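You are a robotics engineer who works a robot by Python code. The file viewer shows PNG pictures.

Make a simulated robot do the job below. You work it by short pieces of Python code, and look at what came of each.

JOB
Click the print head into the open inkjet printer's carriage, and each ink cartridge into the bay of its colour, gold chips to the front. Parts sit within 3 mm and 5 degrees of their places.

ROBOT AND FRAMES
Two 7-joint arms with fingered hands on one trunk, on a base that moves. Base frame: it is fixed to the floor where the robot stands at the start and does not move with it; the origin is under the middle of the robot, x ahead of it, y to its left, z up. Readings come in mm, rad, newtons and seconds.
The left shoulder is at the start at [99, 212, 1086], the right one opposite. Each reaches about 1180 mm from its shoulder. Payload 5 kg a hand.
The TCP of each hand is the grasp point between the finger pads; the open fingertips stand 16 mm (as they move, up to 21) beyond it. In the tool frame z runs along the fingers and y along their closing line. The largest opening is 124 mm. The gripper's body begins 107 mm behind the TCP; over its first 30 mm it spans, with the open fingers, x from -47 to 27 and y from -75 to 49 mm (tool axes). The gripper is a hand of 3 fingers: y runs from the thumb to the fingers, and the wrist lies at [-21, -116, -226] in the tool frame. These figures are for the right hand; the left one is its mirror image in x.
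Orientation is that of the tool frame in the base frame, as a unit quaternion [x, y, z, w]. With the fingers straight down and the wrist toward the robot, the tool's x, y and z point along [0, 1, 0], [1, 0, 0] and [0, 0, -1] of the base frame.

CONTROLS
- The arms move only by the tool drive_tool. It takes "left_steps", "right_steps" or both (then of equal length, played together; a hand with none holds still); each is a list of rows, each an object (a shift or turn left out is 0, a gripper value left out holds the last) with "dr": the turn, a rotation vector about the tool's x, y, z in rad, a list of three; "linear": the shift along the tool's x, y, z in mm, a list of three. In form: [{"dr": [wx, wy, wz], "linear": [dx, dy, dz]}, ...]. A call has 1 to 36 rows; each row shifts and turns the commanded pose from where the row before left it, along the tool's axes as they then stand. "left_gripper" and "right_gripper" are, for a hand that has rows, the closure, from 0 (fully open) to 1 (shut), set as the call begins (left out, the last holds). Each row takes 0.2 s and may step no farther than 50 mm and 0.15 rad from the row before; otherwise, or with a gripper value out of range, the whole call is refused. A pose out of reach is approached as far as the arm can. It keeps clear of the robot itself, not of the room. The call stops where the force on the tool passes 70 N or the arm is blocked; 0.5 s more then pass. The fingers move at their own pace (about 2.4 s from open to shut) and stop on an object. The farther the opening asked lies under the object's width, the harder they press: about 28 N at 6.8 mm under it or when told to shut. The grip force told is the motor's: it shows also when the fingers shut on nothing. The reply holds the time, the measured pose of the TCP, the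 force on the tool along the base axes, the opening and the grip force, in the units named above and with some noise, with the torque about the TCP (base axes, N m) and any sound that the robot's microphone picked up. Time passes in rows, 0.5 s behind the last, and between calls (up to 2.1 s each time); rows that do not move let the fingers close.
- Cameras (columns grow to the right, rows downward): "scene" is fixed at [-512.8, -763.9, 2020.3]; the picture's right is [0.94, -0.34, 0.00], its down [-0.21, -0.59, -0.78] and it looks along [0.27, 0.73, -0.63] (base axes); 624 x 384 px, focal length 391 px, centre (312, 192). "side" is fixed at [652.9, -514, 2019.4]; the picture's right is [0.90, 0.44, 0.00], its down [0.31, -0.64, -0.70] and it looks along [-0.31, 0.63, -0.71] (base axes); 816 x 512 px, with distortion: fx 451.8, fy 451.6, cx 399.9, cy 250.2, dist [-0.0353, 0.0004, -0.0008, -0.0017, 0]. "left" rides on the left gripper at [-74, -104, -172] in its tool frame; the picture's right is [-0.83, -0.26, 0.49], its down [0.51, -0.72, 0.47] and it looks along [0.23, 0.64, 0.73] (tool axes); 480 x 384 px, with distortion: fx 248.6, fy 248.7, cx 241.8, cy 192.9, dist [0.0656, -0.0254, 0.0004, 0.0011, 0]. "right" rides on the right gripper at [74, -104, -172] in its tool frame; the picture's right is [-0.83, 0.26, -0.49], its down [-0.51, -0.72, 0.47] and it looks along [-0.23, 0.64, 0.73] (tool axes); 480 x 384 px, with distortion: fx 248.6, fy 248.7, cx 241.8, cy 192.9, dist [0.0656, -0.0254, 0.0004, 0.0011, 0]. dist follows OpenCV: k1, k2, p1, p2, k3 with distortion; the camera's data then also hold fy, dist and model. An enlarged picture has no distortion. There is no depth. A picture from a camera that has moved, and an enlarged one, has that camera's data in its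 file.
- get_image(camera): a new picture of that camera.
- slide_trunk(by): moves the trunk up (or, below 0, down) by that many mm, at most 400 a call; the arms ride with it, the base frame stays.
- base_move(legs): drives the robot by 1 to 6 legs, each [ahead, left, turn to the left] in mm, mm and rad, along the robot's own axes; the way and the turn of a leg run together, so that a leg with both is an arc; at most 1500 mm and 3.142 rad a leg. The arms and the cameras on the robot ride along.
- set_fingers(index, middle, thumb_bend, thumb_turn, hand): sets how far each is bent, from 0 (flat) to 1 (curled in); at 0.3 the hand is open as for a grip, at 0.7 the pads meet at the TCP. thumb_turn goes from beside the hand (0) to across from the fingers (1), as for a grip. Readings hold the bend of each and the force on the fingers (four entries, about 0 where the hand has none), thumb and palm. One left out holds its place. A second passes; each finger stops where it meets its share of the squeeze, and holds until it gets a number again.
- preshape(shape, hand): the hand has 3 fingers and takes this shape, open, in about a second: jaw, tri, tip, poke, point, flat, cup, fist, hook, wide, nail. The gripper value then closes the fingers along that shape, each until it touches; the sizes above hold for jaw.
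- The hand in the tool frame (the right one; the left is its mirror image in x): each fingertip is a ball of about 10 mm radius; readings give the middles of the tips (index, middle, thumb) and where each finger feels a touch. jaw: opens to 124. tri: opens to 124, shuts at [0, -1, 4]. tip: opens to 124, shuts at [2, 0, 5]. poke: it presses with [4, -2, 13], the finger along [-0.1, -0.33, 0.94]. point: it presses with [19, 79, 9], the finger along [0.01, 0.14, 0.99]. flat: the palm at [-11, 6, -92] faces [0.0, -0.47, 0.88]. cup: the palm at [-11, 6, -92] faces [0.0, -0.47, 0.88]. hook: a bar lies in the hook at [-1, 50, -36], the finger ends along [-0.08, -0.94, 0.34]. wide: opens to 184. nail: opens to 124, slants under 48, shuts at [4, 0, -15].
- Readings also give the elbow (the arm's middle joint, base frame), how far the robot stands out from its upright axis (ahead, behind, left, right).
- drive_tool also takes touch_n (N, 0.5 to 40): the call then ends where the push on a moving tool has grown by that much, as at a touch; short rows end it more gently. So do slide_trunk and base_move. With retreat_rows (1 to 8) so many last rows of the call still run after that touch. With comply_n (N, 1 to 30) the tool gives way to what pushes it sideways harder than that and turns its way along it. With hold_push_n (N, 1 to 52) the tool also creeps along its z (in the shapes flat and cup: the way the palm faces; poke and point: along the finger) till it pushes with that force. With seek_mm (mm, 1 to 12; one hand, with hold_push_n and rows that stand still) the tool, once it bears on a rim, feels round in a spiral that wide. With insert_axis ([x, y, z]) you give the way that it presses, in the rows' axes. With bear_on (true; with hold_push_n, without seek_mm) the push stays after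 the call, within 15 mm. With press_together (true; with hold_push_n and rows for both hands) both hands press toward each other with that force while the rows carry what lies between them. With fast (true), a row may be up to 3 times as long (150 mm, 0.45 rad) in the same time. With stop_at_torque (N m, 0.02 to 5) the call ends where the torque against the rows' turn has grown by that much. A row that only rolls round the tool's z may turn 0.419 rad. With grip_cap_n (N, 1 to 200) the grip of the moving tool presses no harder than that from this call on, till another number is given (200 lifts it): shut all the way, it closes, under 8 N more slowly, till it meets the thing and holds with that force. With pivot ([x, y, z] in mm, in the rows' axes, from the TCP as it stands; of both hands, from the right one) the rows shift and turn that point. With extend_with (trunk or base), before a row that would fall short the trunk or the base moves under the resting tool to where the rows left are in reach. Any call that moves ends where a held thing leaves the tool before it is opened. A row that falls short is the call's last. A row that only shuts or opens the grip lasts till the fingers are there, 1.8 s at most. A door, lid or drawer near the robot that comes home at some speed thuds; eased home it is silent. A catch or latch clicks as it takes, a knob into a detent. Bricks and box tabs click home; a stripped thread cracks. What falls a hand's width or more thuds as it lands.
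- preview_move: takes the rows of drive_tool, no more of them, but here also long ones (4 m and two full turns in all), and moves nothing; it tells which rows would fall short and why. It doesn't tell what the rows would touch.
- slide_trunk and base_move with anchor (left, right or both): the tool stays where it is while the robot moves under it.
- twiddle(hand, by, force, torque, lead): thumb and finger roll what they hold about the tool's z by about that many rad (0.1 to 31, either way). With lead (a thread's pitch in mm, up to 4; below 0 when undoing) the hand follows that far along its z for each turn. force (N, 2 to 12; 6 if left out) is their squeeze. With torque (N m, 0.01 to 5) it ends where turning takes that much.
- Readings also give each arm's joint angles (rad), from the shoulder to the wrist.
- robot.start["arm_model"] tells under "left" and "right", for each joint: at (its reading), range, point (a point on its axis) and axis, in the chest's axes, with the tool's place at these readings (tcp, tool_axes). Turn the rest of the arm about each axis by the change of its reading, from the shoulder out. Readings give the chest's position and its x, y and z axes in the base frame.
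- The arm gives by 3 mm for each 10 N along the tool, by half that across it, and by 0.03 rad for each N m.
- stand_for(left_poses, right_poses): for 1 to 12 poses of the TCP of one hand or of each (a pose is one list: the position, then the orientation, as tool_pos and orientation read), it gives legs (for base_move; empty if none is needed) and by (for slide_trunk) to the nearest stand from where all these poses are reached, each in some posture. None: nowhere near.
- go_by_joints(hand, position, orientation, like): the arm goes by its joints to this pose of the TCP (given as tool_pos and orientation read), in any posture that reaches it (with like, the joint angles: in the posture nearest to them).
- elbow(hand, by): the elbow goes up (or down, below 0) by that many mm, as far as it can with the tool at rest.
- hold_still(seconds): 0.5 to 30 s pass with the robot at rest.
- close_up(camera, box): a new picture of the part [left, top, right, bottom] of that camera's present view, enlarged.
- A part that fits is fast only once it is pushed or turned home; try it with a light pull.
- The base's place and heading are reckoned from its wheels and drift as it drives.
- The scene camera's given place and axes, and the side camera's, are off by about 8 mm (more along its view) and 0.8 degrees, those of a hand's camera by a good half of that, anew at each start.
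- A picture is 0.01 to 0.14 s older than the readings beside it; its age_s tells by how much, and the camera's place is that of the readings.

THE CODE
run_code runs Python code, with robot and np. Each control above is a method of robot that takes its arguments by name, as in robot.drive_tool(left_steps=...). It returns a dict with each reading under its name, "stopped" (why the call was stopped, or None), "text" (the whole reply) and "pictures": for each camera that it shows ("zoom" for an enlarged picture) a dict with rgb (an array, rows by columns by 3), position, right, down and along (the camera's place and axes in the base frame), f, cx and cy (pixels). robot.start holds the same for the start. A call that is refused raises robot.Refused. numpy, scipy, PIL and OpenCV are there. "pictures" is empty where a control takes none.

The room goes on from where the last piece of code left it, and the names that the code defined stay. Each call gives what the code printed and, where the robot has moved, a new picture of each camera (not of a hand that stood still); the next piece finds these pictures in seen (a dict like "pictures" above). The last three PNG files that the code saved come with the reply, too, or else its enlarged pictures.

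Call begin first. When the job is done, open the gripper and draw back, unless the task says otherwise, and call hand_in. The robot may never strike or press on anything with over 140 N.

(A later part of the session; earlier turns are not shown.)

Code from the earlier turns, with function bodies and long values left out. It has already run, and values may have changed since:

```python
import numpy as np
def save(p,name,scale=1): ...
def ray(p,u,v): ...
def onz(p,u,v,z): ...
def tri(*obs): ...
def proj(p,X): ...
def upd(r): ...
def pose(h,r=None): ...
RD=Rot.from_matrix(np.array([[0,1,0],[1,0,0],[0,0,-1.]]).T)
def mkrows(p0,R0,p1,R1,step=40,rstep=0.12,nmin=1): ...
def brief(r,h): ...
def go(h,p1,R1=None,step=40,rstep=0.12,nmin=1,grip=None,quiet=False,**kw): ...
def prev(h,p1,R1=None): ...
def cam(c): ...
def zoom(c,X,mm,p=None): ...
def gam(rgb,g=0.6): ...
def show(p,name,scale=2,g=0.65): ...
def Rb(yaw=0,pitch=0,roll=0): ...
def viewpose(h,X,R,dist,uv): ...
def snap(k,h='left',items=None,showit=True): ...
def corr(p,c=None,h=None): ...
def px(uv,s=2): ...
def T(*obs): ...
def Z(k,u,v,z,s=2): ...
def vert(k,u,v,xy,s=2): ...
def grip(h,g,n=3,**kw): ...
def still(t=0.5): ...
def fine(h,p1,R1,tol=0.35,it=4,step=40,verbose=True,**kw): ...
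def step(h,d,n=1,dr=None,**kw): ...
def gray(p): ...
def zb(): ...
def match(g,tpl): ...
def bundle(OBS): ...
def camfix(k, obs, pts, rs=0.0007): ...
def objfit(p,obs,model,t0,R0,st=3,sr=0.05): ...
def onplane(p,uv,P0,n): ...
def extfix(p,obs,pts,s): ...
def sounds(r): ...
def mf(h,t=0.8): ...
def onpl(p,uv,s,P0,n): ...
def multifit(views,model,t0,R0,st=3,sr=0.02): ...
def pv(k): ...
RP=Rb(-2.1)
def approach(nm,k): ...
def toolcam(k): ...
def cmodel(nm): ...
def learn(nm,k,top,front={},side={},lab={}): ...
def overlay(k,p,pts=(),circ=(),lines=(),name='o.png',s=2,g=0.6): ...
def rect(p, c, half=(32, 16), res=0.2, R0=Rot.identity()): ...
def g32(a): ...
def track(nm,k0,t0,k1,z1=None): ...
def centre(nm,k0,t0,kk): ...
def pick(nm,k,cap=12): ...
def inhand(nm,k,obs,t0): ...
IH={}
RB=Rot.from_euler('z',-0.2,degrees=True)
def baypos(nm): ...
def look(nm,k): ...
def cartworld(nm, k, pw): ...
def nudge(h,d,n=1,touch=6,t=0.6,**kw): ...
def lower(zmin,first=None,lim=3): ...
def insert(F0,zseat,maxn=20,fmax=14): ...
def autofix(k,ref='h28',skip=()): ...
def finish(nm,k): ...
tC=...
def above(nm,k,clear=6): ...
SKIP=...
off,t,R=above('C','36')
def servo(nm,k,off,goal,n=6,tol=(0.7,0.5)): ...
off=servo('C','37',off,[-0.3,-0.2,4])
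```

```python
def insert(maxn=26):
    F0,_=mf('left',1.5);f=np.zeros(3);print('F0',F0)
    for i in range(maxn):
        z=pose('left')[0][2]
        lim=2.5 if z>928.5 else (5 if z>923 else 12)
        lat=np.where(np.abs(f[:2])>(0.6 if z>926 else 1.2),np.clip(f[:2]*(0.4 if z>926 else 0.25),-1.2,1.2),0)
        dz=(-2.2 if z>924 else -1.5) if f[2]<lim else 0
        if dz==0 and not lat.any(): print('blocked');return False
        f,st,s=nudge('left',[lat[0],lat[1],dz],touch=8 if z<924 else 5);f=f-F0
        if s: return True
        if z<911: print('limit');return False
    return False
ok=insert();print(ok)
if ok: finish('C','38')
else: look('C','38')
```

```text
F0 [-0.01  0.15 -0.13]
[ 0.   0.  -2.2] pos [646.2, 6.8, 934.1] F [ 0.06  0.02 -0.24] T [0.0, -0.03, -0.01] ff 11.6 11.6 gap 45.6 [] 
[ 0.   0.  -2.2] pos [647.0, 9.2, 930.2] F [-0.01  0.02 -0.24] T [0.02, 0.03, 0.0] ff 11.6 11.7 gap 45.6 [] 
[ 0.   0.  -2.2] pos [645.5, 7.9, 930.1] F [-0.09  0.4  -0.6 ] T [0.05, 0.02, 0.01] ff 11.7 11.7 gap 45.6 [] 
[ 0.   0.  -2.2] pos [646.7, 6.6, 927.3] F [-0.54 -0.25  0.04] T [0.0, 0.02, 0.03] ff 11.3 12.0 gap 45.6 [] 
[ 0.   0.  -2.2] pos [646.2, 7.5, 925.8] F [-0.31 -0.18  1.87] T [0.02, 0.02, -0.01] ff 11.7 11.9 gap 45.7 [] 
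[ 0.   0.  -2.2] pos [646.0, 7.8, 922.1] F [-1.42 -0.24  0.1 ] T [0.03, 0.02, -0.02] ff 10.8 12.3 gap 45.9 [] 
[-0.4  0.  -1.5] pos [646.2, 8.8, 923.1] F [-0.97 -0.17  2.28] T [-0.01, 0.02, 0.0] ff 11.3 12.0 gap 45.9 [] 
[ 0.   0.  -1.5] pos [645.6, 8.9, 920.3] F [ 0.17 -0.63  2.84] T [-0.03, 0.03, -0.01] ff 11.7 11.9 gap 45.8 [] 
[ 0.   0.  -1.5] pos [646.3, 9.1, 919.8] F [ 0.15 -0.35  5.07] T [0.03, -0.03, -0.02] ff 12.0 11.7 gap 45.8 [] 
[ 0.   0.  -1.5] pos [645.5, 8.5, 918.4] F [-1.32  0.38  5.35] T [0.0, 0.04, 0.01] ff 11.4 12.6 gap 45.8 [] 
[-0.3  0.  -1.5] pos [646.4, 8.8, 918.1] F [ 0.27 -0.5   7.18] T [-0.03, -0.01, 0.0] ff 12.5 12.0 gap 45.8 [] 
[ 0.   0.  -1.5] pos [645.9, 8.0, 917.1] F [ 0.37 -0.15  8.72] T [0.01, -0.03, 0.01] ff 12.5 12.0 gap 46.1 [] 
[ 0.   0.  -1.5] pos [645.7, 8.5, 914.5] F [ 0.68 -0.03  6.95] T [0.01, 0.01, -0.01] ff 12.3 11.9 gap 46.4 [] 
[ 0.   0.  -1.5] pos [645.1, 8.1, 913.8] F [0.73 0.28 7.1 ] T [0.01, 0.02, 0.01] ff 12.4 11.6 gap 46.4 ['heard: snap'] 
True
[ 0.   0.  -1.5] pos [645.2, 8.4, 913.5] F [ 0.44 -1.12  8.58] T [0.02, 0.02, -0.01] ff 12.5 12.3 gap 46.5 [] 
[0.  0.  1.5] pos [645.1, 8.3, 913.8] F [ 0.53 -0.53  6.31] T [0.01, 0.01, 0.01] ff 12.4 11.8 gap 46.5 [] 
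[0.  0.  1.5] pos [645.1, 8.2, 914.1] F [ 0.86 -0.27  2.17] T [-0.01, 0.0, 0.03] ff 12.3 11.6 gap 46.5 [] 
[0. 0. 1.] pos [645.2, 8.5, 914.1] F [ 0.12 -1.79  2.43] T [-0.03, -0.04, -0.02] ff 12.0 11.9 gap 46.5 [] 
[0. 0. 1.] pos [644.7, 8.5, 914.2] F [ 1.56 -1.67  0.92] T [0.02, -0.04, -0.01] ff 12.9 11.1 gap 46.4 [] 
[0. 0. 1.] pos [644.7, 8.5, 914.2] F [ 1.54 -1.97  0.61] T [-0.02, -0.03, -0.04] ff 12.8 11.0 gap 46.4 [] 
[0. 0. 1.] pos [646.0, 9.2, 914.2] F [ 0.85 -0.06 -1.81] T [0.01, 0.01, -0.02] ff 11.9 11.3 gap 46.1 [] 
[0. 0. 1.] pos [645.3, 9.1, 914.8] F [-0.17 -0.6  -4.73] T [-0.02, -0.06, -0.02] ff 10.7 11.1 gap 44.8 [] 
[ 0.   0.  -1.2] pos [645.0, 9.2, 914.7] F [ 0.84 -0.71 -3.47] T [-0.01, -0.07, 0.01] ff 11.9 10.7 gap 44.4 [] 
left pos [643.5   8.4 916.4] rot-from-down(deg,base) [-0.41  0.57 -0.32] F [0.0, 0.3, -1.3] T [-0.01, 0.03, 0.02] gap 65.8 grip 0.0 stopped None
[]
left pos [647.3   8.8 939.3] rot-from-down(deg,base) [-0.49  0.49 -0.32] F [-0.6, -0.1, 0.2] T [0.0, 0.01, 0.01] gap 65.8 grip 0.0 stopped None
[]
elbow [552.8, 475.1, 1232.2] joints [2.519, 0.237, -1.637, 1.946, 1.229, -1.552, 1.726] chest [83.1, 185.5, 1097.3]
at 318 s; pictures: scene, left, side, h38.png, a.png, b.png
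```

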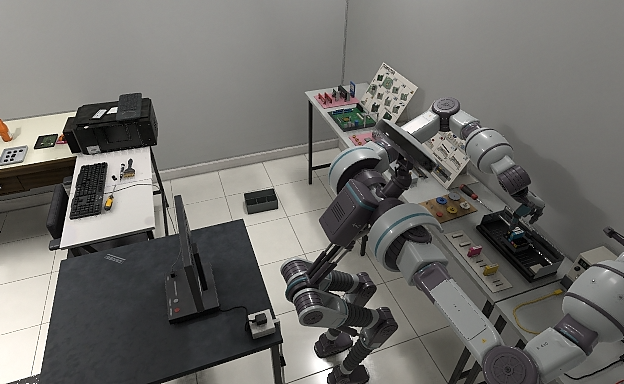

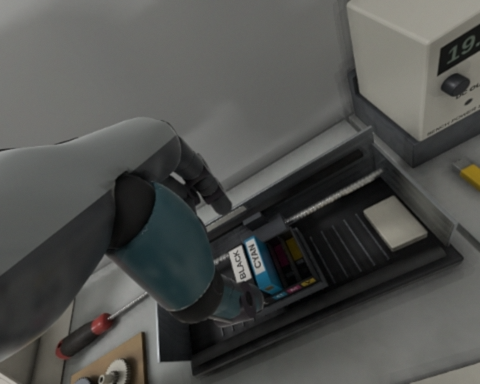

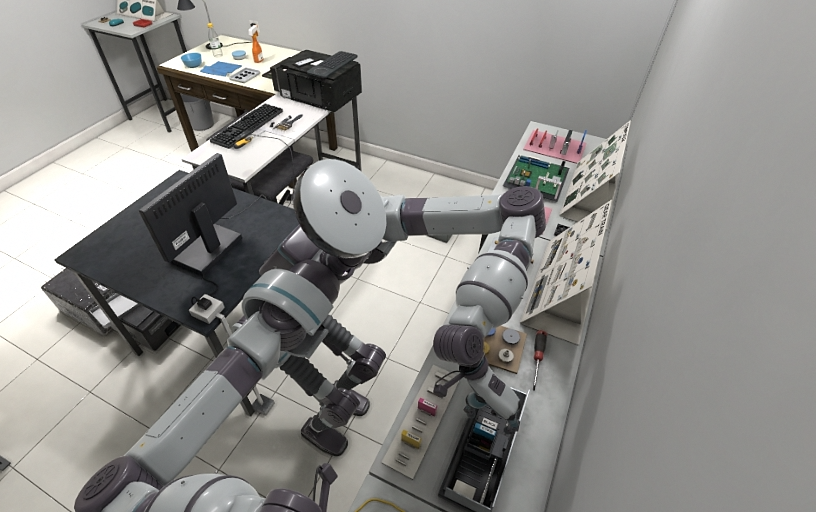

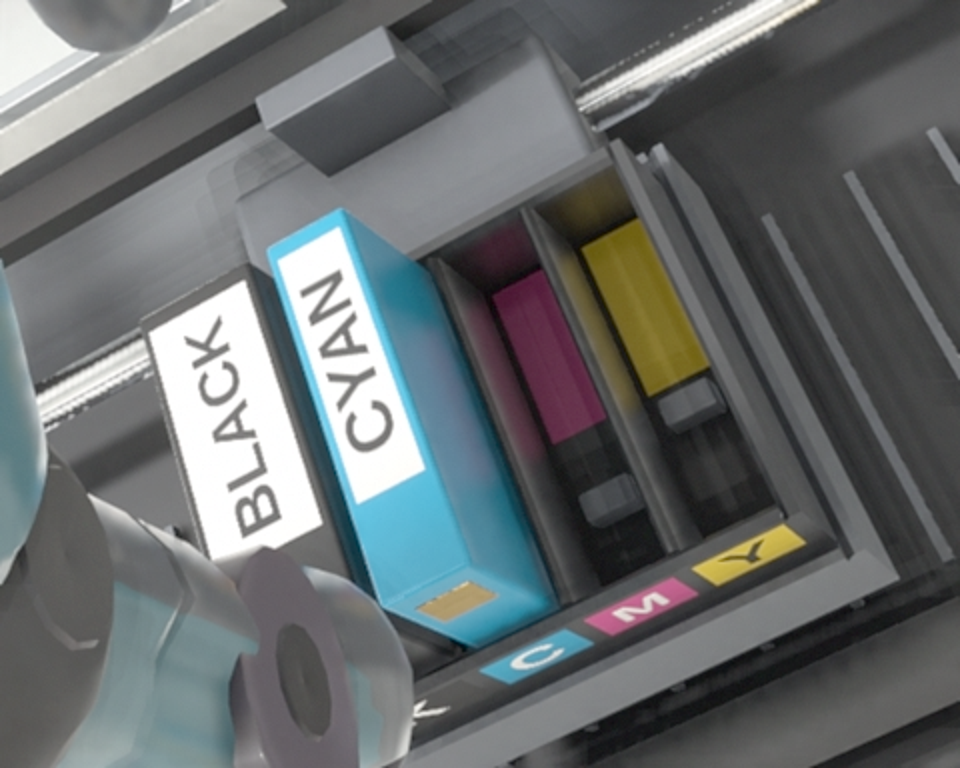

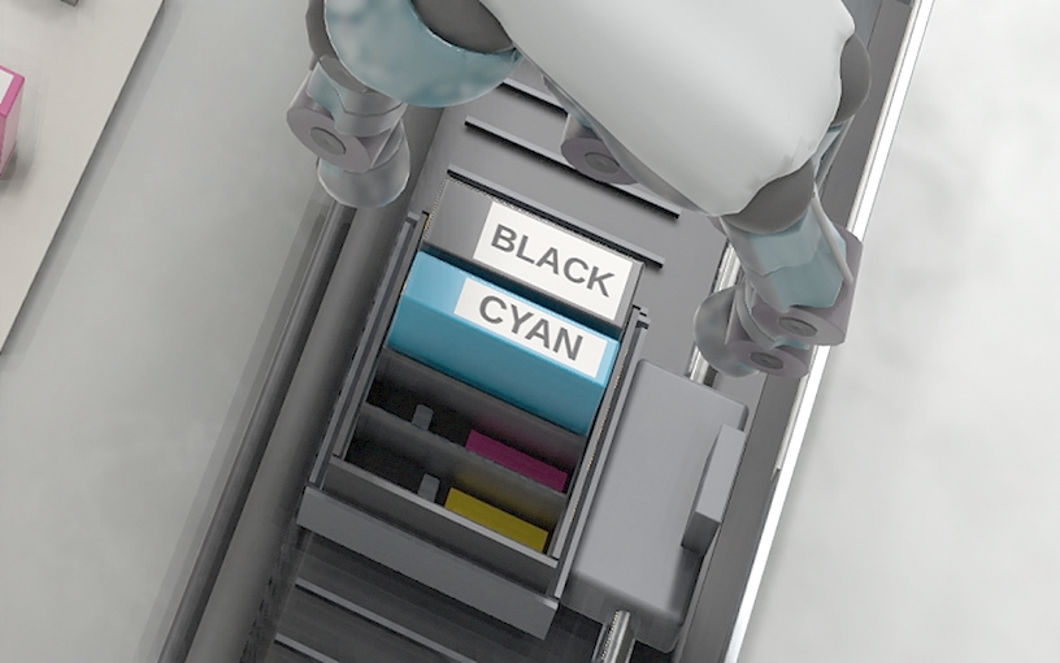

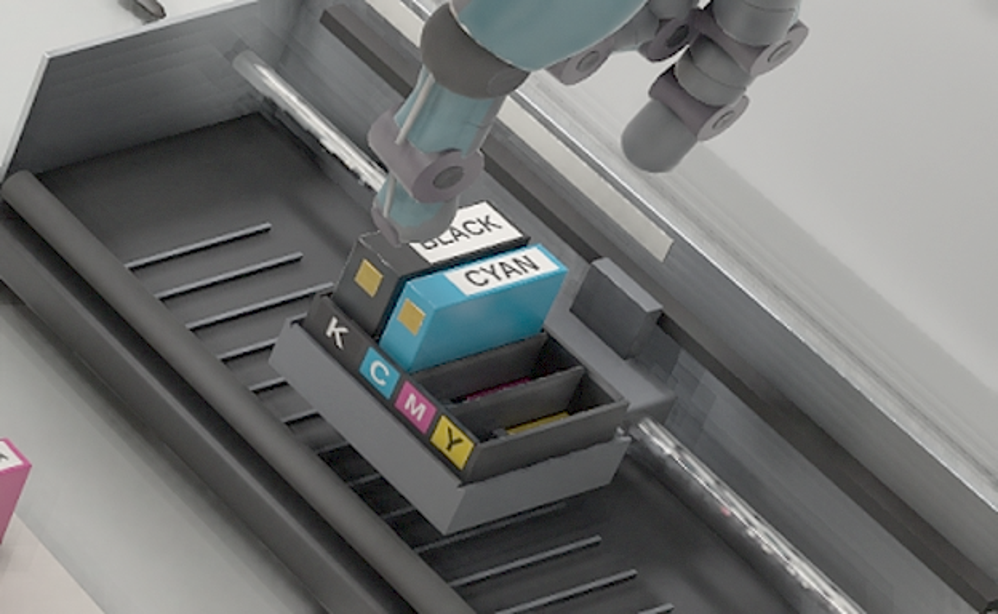

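```python
go('left',[560,25,985],RP,step=25)
approach('M','39')
```

```text
left pos [559.1  25.7 985.4] rot-from-down(deg,base) [-0.16 -0.16 -1.62] F [0.0, -0.1, 0.0] T [-0.01, 0.0, 0.0] gap 70.2 grip 0.1 stopped None
left pos [481.9  33.5 860.7] rot-from-down(deg,base) [-0.16  0.32 -2.27] F [-1.0, -1.0, 0.7] T [0.0, -0.02, -0.02] gap 70.4 grip 0.2 stopped None
[[-0.2, 46.3, 4.9], [12.9, -4.2, -56.1], [0.3, -46.5, 3.6]]
elbow [565.4, 437.7, 1197.4] joints [2.459, 0.168, -1.738, 2.33, 1.126, -1.651, 2.143] chest [83.9, 186.3, 1093.9]
at 325 s; pictures: scene, left, side, h39.png, b.png
```

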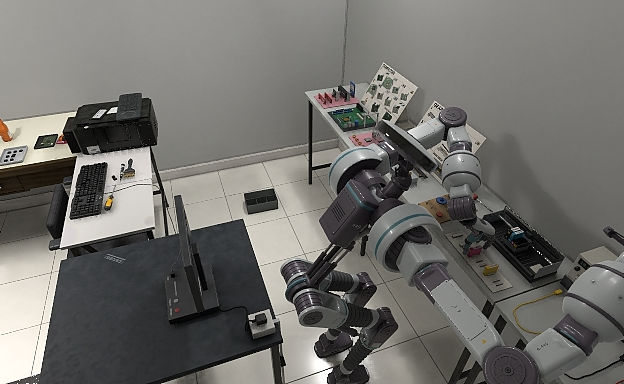

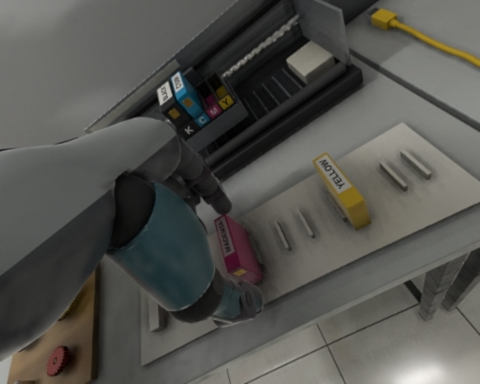

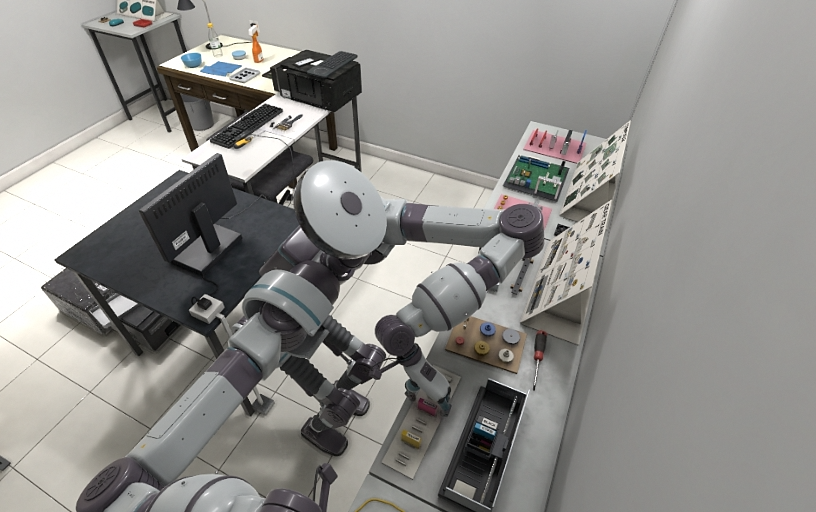

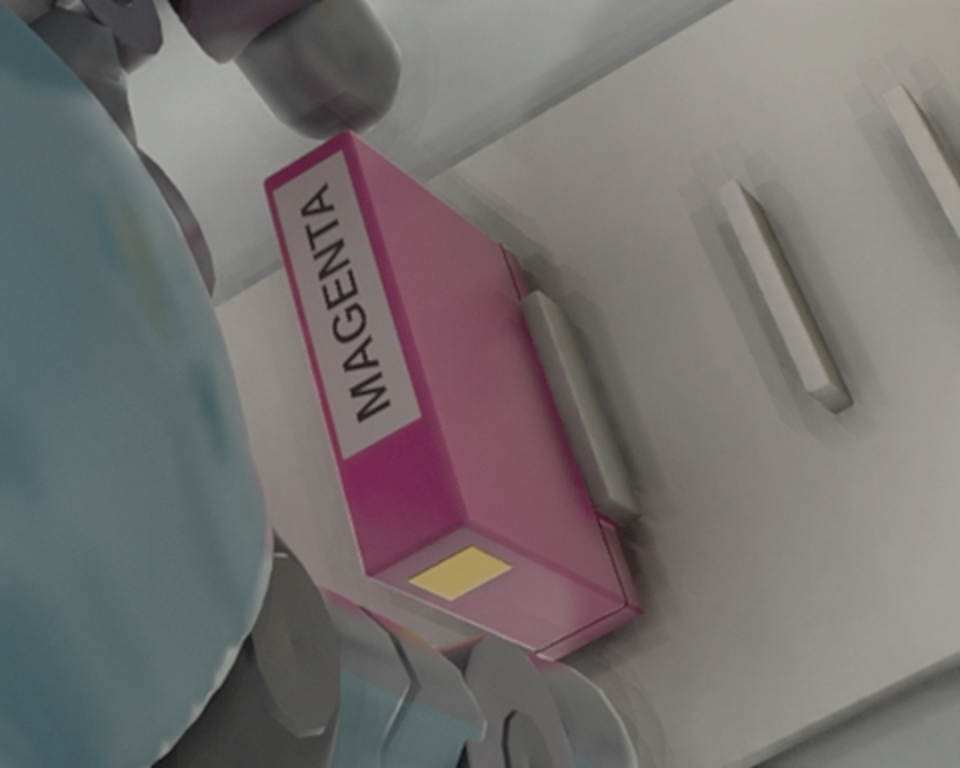

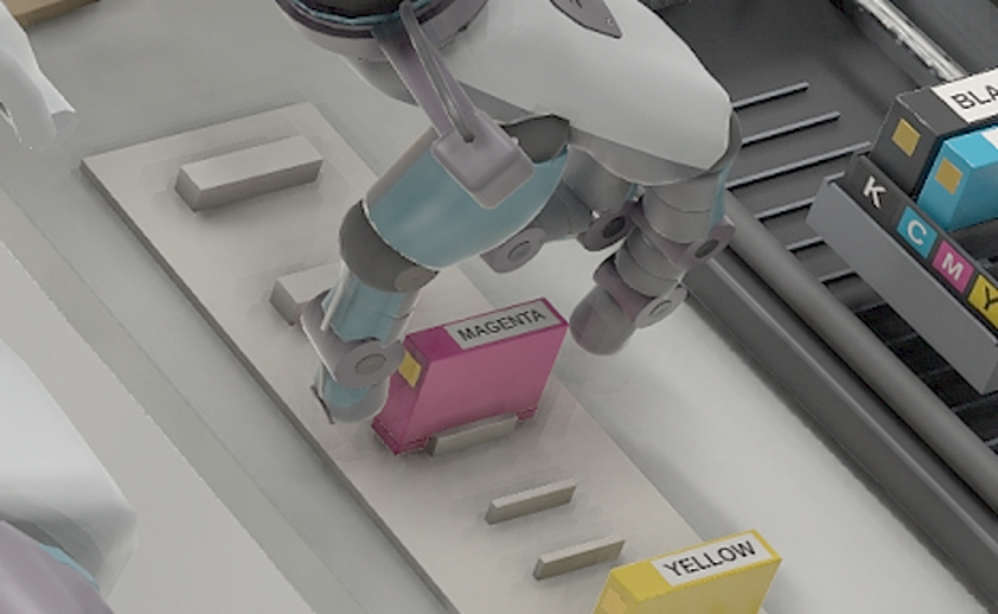

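```python
tM=learn('M','h39',dict(tBL=(263,182),tBR=(350,129),tFR=(467,523),tFL=(366,575)),
  front=dict(uFR=(627,603),wFR=(644,612)),side=dict(uBR=(501,244)),lab=dict(lBL=(272,191),lBR=(342,150),lFR=(421,418),lFL=(344,460)))
t=centre('M','h39',tM,'40')
if abs(t[1]+0.25)<1.0 and abs(t[0]+0.7)<1.5:
    pick('M','41');print(track('M','h39',tM,'h41'))
```

```text
centre-TCP [ 0.71 -0.3   5.95] zc 5.92 res 1.7
uFR [-25.7  -6.4 -37.4]; wFR [-25.7  -6.3 -42.1]; uBR [ 26.   -6.2 -38.2]; lBL [23.7  5.5  0. ]; lBR [23.5 -4.7  0. ]; lFR [-12.8  -4.6   0. ]; lFL [-12.6   5.4   0. ]; elbow [563.0, 443.7, 1197.9] joints [2.459, 0.171, -1.738, 2.327, 1.124, -1.649, 2.138] chest [83.9, 186.3, 1093.9]
now [-1.48 -0.5   5.95]
left pos [482.   32.6 861. ] rot-from-down(deg,base) [-0.16  0.32 -2.35] F [0.1, 1.1, 0.0] T [0.03, -0.05, -0.04] gap 46.9 grip 11.7 stopped None
[[-0.5, 31.8, 5.8], [13.4, -4.5, -70.2], [-0.6, -34.9, 4.1]] [[-0.7, 25.7, 4.8], None, [-0.1, -28.0, 4.0]] [10.2, 0.0, 0.1, 0.0, 10.2, 0.1]
left pos [483.3  34.  876.1] rot-from-down(deg,base) [-0.16  0.32 -2.35] F [0.0, 0.5, -0.5] T [0.04, -0.02, -0.01] gap 46.6 grip 12.6 stopped None
left pos [485.6  35.  962.7] rot-from-down(deg,base) [-0.16  0.32 -2.35] F [0.3, -0.9, -0.7] T [0.01, 0.04, 0.02] gap 46.6 grip 11.8 stopped None
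elbow [542.9, 460.0, 1257.9] joints [2.576, 0.218, -1.578, 2.297, 1.321, -1.676, 2.037] chest [82.4, 185.5, 1096.5]
[ 0.10775929 -1.06762857  5.95075164]
at 333 s; pictures: scene, left, side, h41.png, b.png
```

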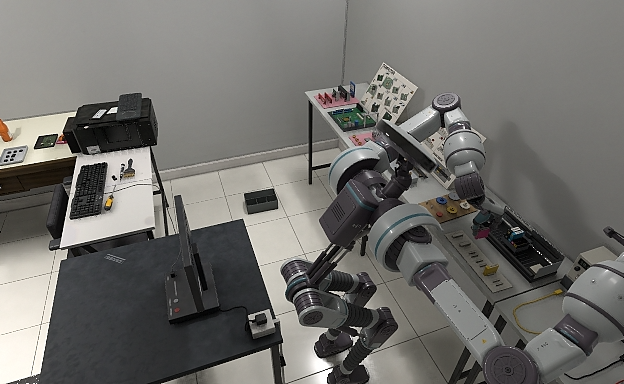

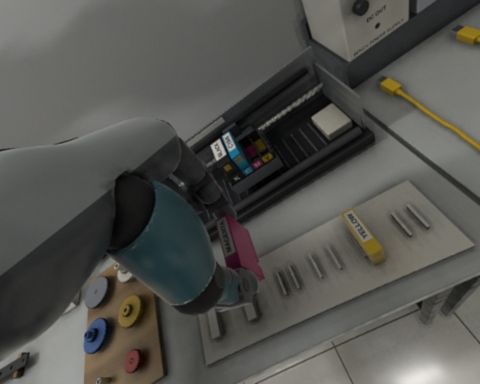

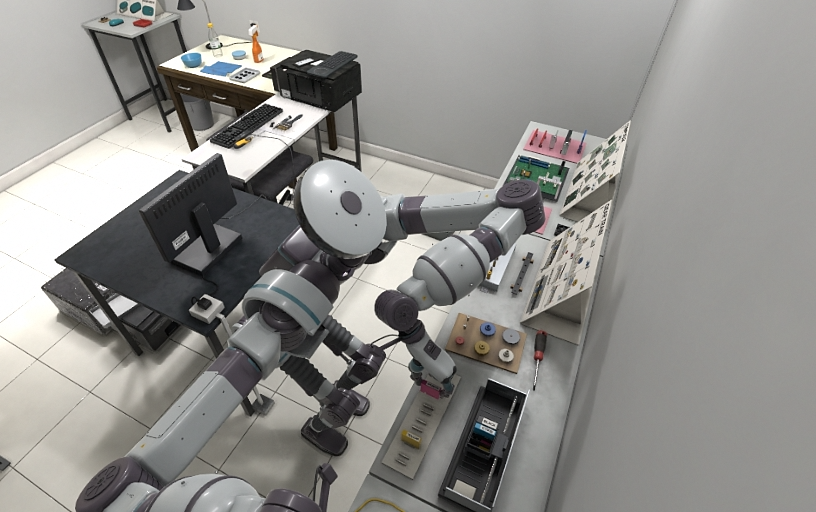

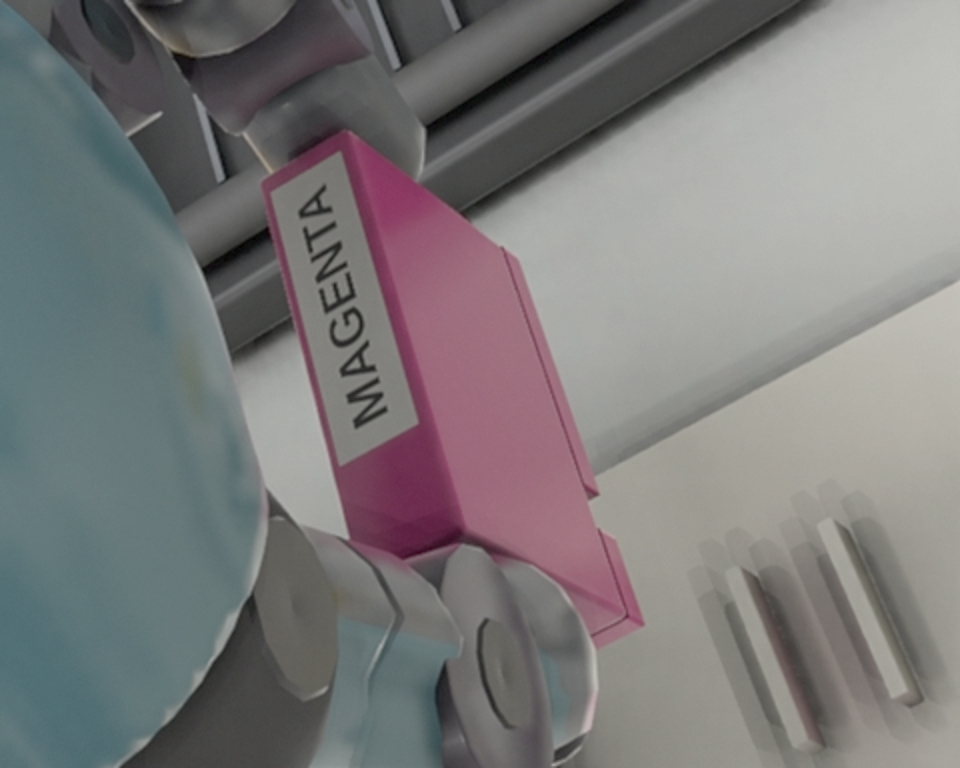

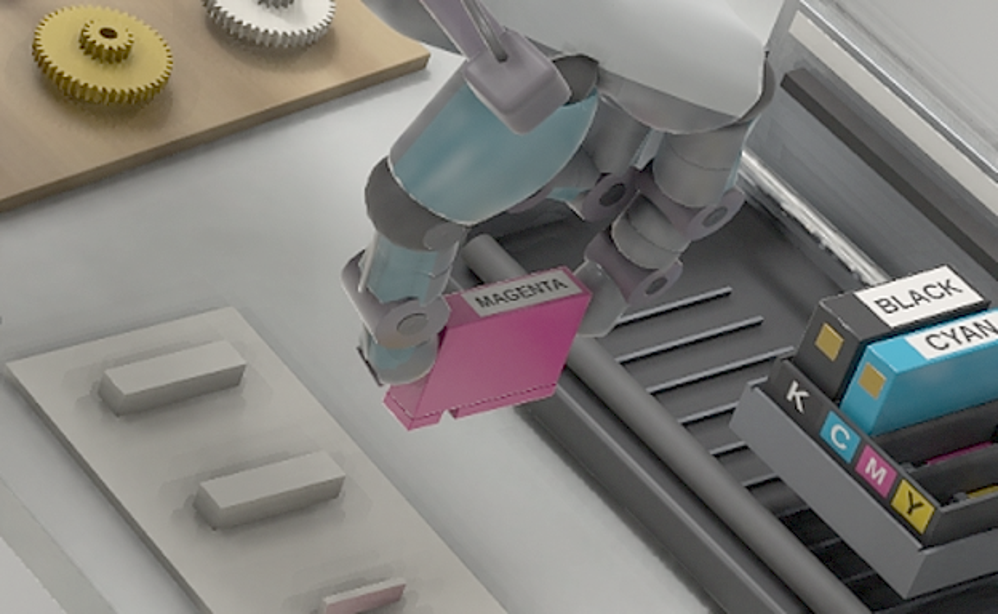

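```python
IH['M']=inhand('M','h41',dict(tBL=(261,184),tBR=(347,128),tFR=(463,531),lBL=(270,192),lBR=(340,151),lFR=(418,424),lFL=(340,466),uFR=(628,617),wFR=(645,626),uBR=(502,247)),tM)
off,t,R=above('M','42')
off=servo('M','43',off,[-0.2,-0.2,4])
look('M','43')
```

```text
in hand [ 0.   -1.08  6.23] rot [-0.11  0.65 -2.48] res 1.8
tool rot [ 0.06 -0.25 -0.06]
elbow [551.9, 452.3, 1238.0] joints [2.536, 0.194, -1.62, 1.915, 1.243, -1.581, 1.735] chest [81.9, 187.1, 1095.7]
14 pts h42a camfix [ 0.52  1.51 -0.82] [-0.01  0.02 -0.02] res 3.5
bottom offset [-1.35 -1.13 50.25] top offset [-1.32 -1.16 94.25] rot [0.04 0.04 0.14]
left pos [648.2  -8.5 938.9] rot-from-down(deg,base) [ 0.16 -0.16  0.32] F [0.3, -0.6, -0.1] T [0.03, 0.0, 0.01] gap 46.3 grip 12.1 stopped None
elbow [556.7, 449.4, 1216.2] joints [2.496, 0.19, -1.674, 1.93, 1.185, -1.548, 1.772] chest [83.6, 185.5, 1095.3]
10 pts h42 camfix [ 1.6   0.62 -0.59] [ 0.    0.02 -0.02] res 2.6
bottom offset [2.44 0.16 4.96] top offset [ 2.48  0.07 48.96] rot [0.12 0.04 0.07]
elbow [556.7, 449.4, 1216.2] joints [2.496, 0.19, -1.672, 1.936, 1.185, -1.552, 1.777] chest [83.6, 185.5, 1095.3]
13 pts h43 camfix [ 0.18  2.31 -1.22] [-0.    0.02 -0.  ] res 15.9
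bottom offset [-0.39 -0.07  5.3 ] top offset [-0.39 -0.11 49.3 ] rot [0.05 0.01 0.15]
elbow [556.7, 449.4, 1216.2] joints [2.496, 0.19, -1.672, 1.936, 1.185, -1.552, 1.777] chest [83.6, 185.5, 1095.3]
at 343 s; pictures: scene, left, side, h43.png, a.png, b.png
```

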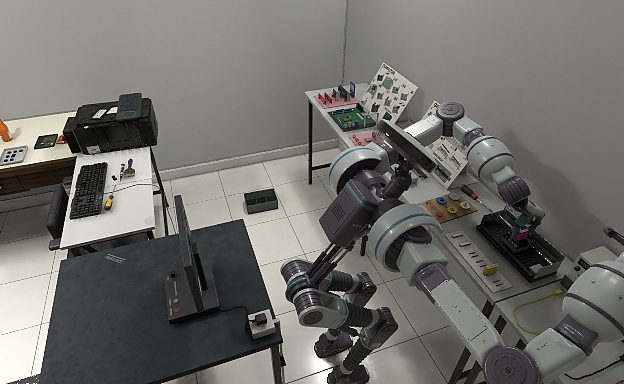

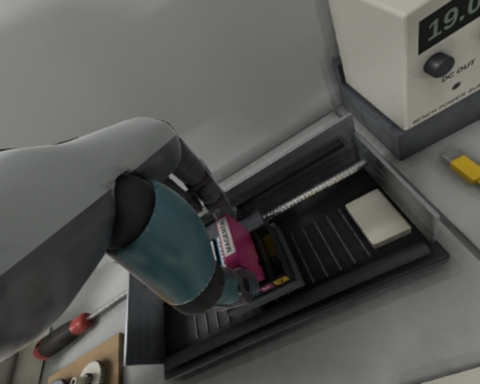

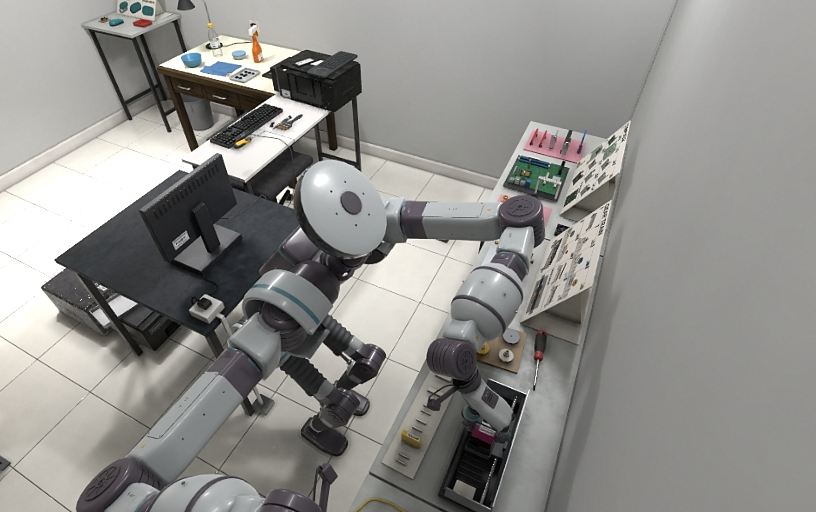

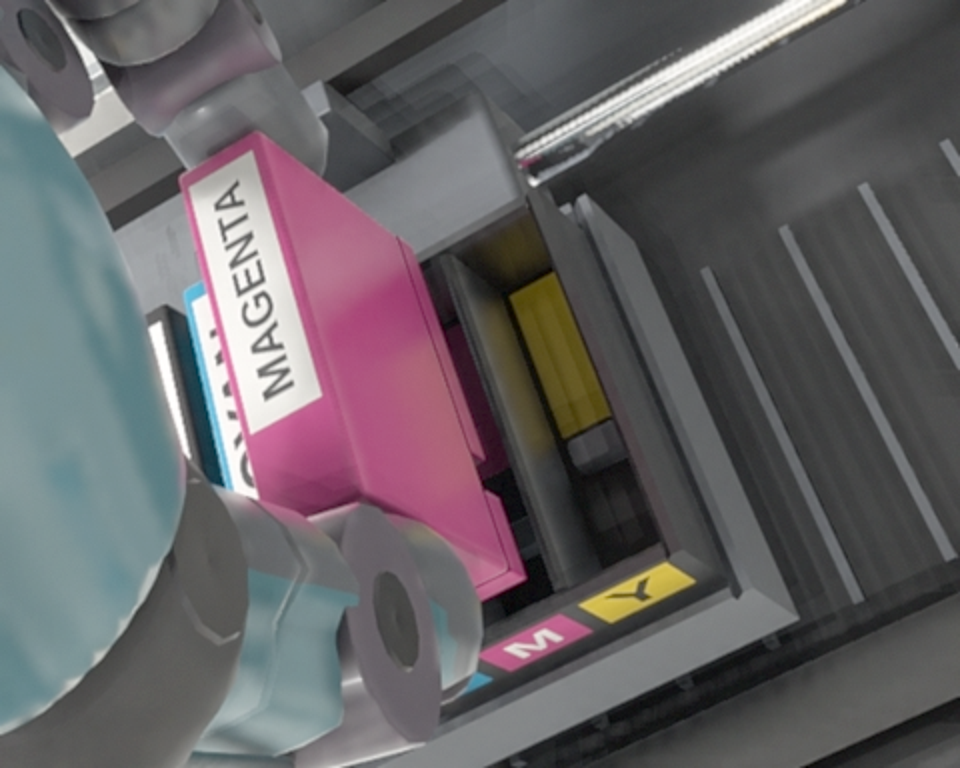

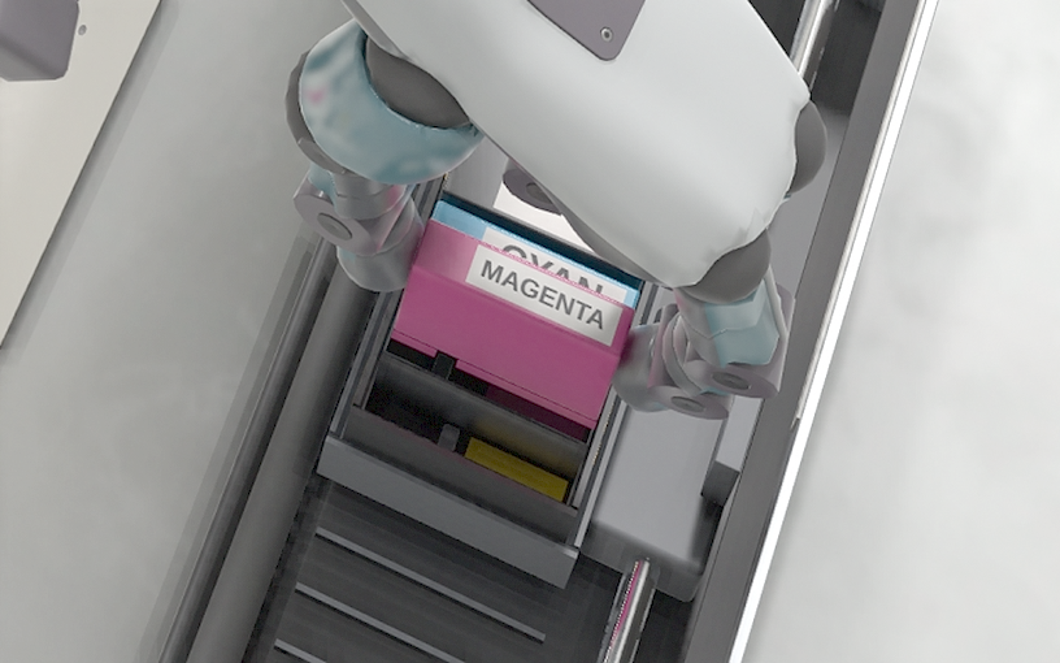

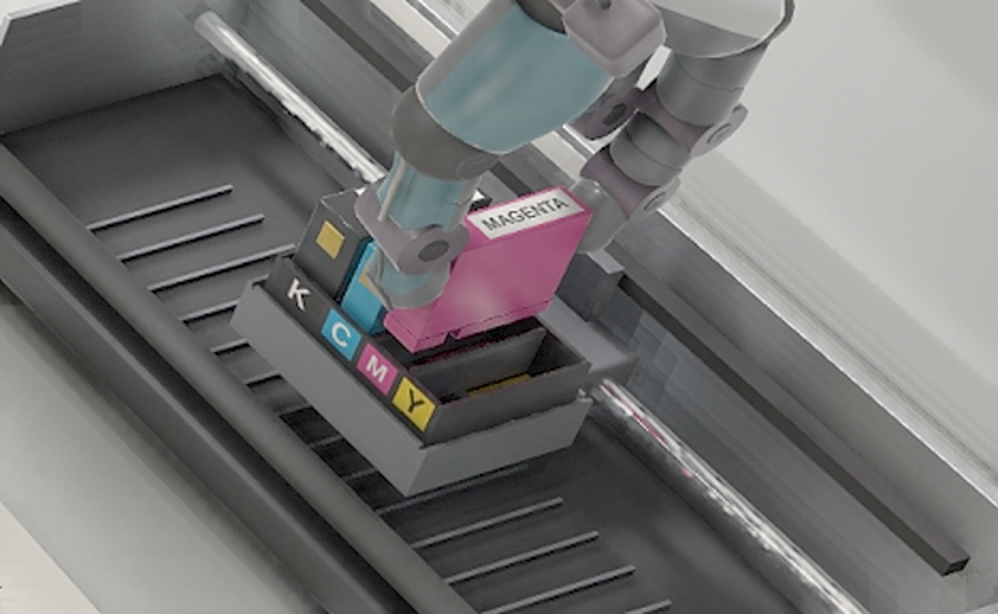

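```python
def finish(nm,k):
    nudge('left',[0,0,-1.2],touch=8)
    for i in range(9):
        f,st,s=nudge('left',[0,0,1.5 if i<2 else 1.0],touch=6)
        if s or f[2]<-2.8:break
    nudge('left',[0,0,-1.8],touch=8)
    r=grip('left',0.47,5);brief(r,'left');print(sounds(r))
    r=step('left',[0,0,24],n=6,touch_n=3);brief(r,'left');print(sounds(r))
    r=step('left',[0,0,30],n=2)
    grip('left',0.42,3)
    look(nm,k)
ok=insert();print(ok)
if ok: finish('M','44')
else: look('M','44')
```

```text
F0 [ 0.07  0.23 -0.25]
[ 0.   0.  -2.2] pos [645.4, -7.5, 937.9] F [-0.12 -0.07 -0.23] T [-0.02, 0.0, 0.02] ff 10.6 10.6 gap 46.3 [] 
[ 0.   0.  -2.2] pos [644.4, -8.1, 935.3] F [-0.09  0.02 -0.07] T [0.0, -0.03, -0.01] ff 10.6 10.7 gap 46.3 [] 
[ 0.   0.  -2.2] pos [645.0, -8.0, 933.4] F [ 0.01 -0.04  0.  ] T [0.01, -0.01, -0.01] ff 10.6 10.6 gap 46.3 [] 
[ 0.   0.  -2.2] pos [644.0, -7.9, 930.2] F [ 0.52 -0.14 -0.4 ] T [-0.01, 0.01, 0.0] ff 10.8 10.6 gap 46.2 [] 
[ 0.   0.  -2.2] pos [644.6, -7.0, 928.9] F [-0.84 -0.13  0.72] T [-0.03, 0.0, 0.01] ff 10.3 11.2 gap 46.0 [] 
[-0.4  0.  -2.2] pos [644.5, -7.9, 926.6] F [-0.35 -0.54  2.03] T [0.02, 0.01, -0.03] ff 10.7 10.9 gap 46.0 [] 
[ 0.  -0.3 -2.2] pos [645.5, -8.9, 925.6] F [-1.67 -0.36  2.04] T [-0.02, 0.06, -0.02] ff 9.9 11.8 gap 46.2 [] 
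[-0.4  0.  -2.2] pos [645.9, -7.9, 922.8] F [-0.39 -0.39  2.64] T [-0.03, 0.0, -0.01] ff 11.0 11.2 gap 45.7 [] stopped in row 1 (left hand): 
[ 0.   0.  -1.5] pos [644.1, -8.9, 921.3] F [0.66 0.01 4.54] T [0.01, 0.0, -0.03] ff 11.5 10.8 gap 45.7 [] 
[ 0.   0.  -1.5] pos [645.4, -9.7, 920.9] F [ 0.43 -0.09  5.36] T [0.01, -0.01, 0.0] ff 11.5 10.9 gap 45.7 [] 
[ 0.   0.  -1.5] pos [644.4, -8.7, 920.6] F [ 1.99 -0.03  6.77] T [0.01, -0.04, 0.03] ff 12.5 10.3 gap 45.9 [] 
[ 0.5  0.  -1.5] pos [643.3, -8.1, 918.7] F [-0.2  -0.7   8.47] T [0.0, 0.0, 0.0] ff 11.6 11.5 gap 45.9 [] 
[ 0.   0.  -1.5] pos [643.3, -7.9, 918.5] F [-0.14 -1.11  9.36] T [-0.04, -0.01, -0.04] ff 11.6 11.7 gap 45.9 [] 
[ 0.  -0.3 -1.5] pos [645.1, -7.7, 915.3] F [-1.13 -0.13  6.69] T [0.02, 0.06, 0.04] ff 10.9 11.9 gap 45.9 ['heard: snap'] 
True
[ 0.   0.  -1.2] pos [645.4, -7.8, 915.2] F [-0.43 -0.79  7.76] T [-0.01, 0.04, 0.0] ff 11.4 11.8 gap 45.9 [] 
[0.  0.  1.5] pos [645.4, -7.9, 915.4] F [-0.02 -0.09  5.76] T [-0.02, 0.02, -0.02] ff 11.4 11.3 gap 45.9 [] 
[0.  0.  1.5] pos [645.4, -8.2, 915.5] F [-1.09  0.29  3.76] T [-0.03, 0.04, 0.01] ff 11.3 11.4 gap 45.9 [] 
[0. 0. 1.] pos [645.4, -8.3, 915.6] F [ 0.25 -0.02  2.25] T [-0.01, 0.03, 0.02] ff 11.3 11.1 gap 45.9 [] 
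[0. 0. 1.] pos [645.4, -8.3, 915.6] F [ 0.22 -0.12  2.59] T [-0.04, 0.03, 0.03] ff 11.4 11.0 gap 45.9 [] 
[0. 0. 1.] pos [644.2, -8.8, 917.0] F [-0.16 -0.1  -0.95] T [0.02, 0.02, 0.01] ff 10.6 10.6 gap 45.8 [] 
[0. 0. 1.] pos [645.4, -8.3, 917.9] F [-1.02 -1.4  -4.36] T [-0.01, 0.04, 0.02] ff 9.6 10.9 gap 45.4 [] 
[ 0.   0.  -1.8] pos [645.3, -8.5, 917.5] F [-0.44 -0.4  -0.65] T [0.02, 0.03, 0.01] ff 10.0 10.6 gap 45.4 [] 
left pos [645.4  -8.5 917.6] rot-from-down(deg,base) [ 0.16 -0.16  0.24] F [-0.8, 0.5, -0.3] T [0.01, -0.01, 0.0] gap 65.8 grip 0.1 stopped None
[]
left pos [645.   -8.1 940.5] rot-from-down(deg,base) [ 0.16 -0.16  0.24] F [0.3, -0.3, 0.1] T [0.0, 0.03, -0.03] gap 65.8 grip 0.1 stopped None
[]
elbow [554.6, 454.7, 1231.1] joints [2.52, 0.194, -1.63, 1.925, 1.223, -1.578, 1.747] chest [84.2, 185.2, 1095.8]
at 376 s; pictures: scene, left, side, h44.png, a.png, b.png
```

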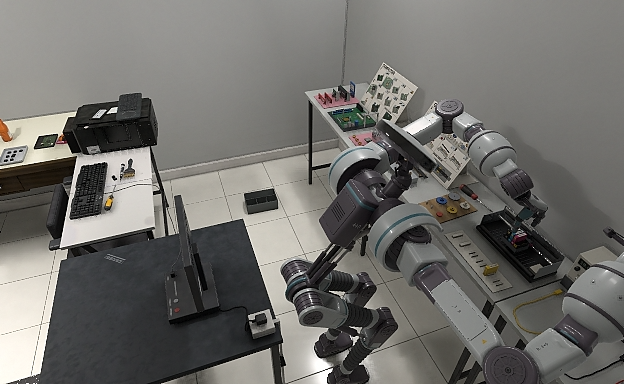

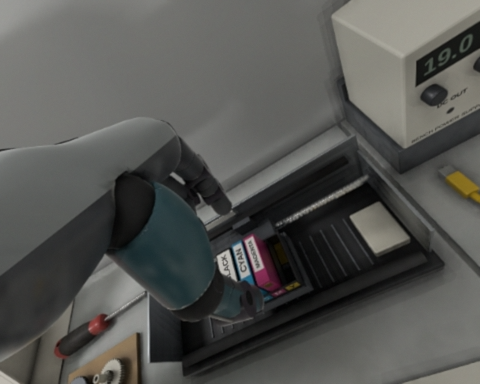

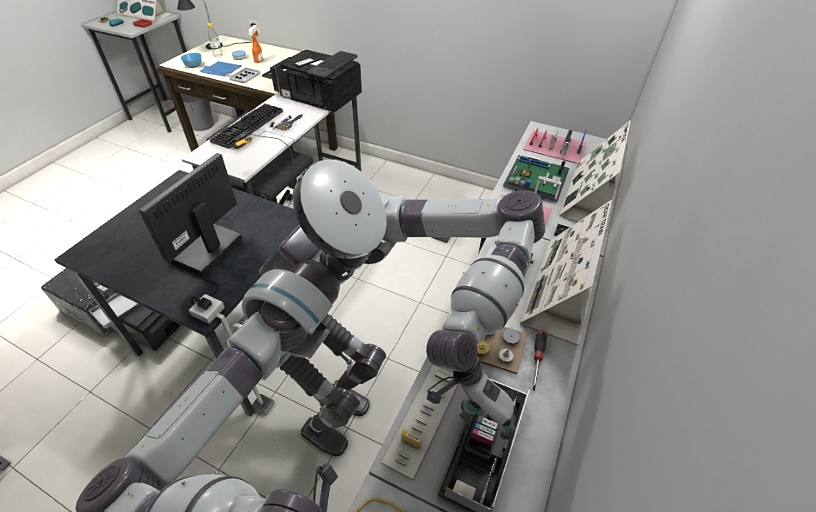

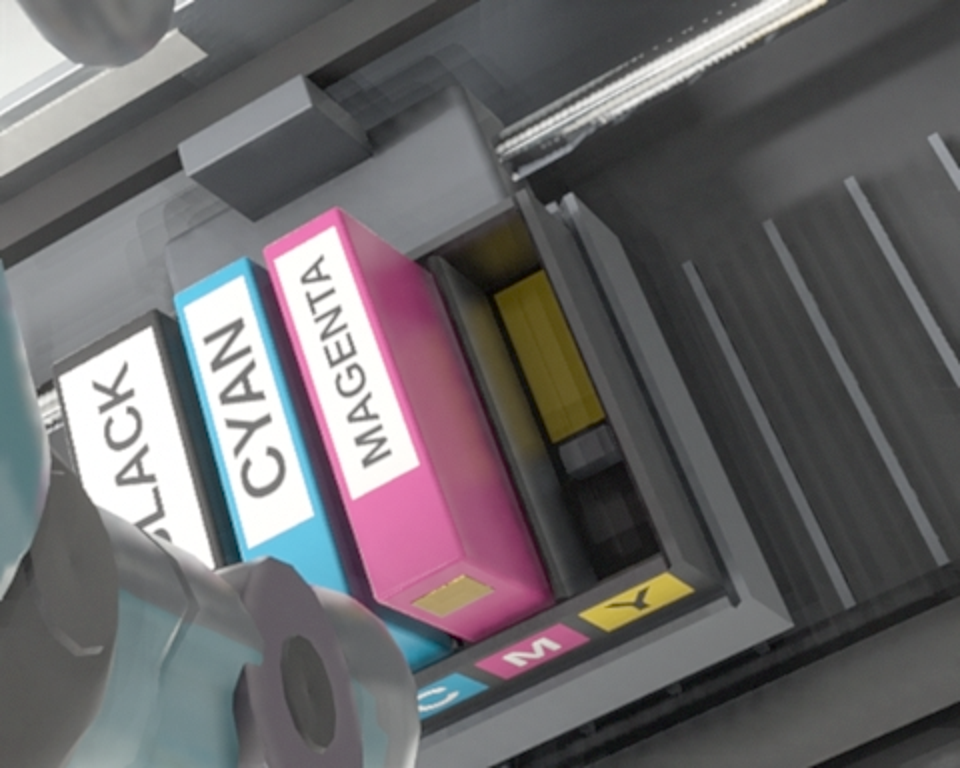

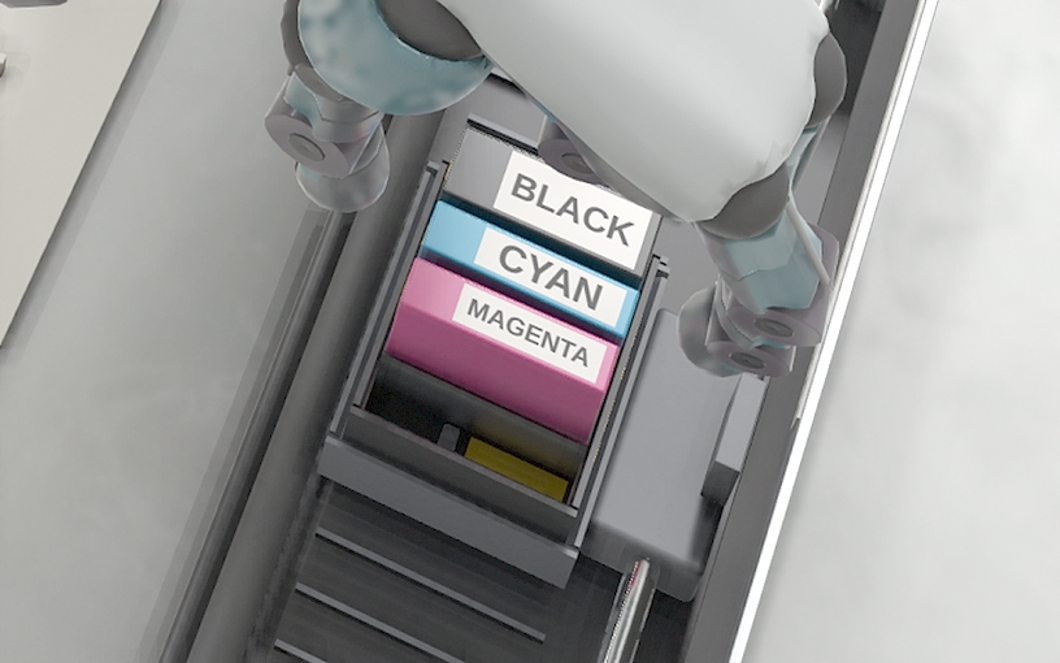

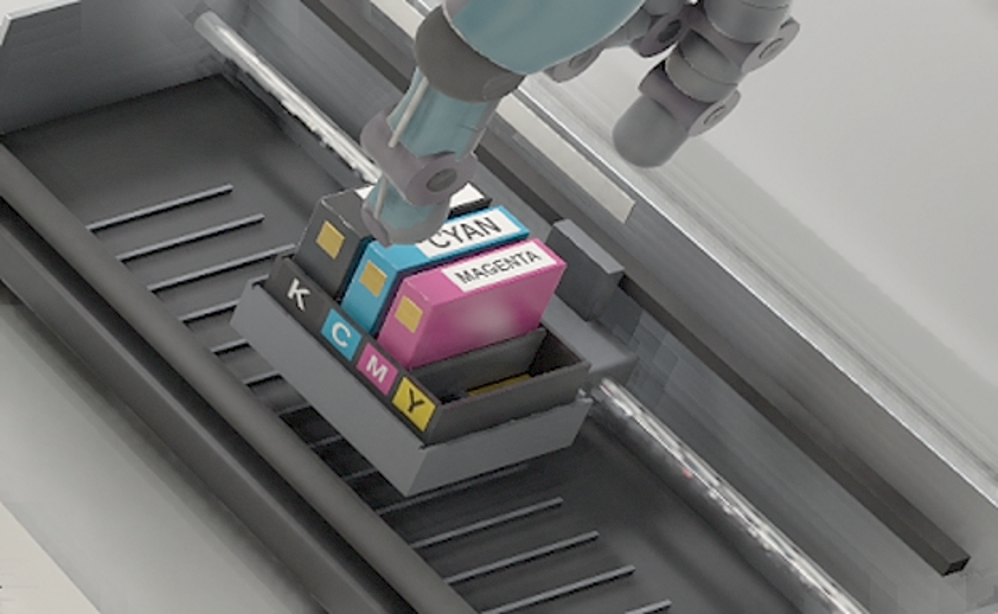

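```python
go('left',[560,-40,985],RP,step=25)
approach('Y','45')
```

```text
left pos [561.2 -38.5 983.8] rot-from-down(deg,base) [ 0.   -0.16 -2.27] F [-0.5, -0.7, 0.3] T [-0.05, 0.04, 0.0] gap 72.6 grip 0.1 stopped None
left pos [480.3 -69.1 860.8] rot-from-down(deg,base) [-0.08  0.24 -1.62] F [0.4, -0.8, 0.0] T [0.04, 0.03, 0.0] gap 72.6 grip 0.1 stopped None
[[-0.3, 45.7, 5.4], [12.9, -4.0, -56.9], [-0.1, -46.4, 3.9]]
elbow [568.9, 341.7, 1161.7] joints [2.37, -0.038, -1.667, 2.117, 1.115, -1.74, 2.115] chest [83.5, 185.1, 1095.3]
at 383 s; pictures: scene, left, side, h45.png, b.png
```

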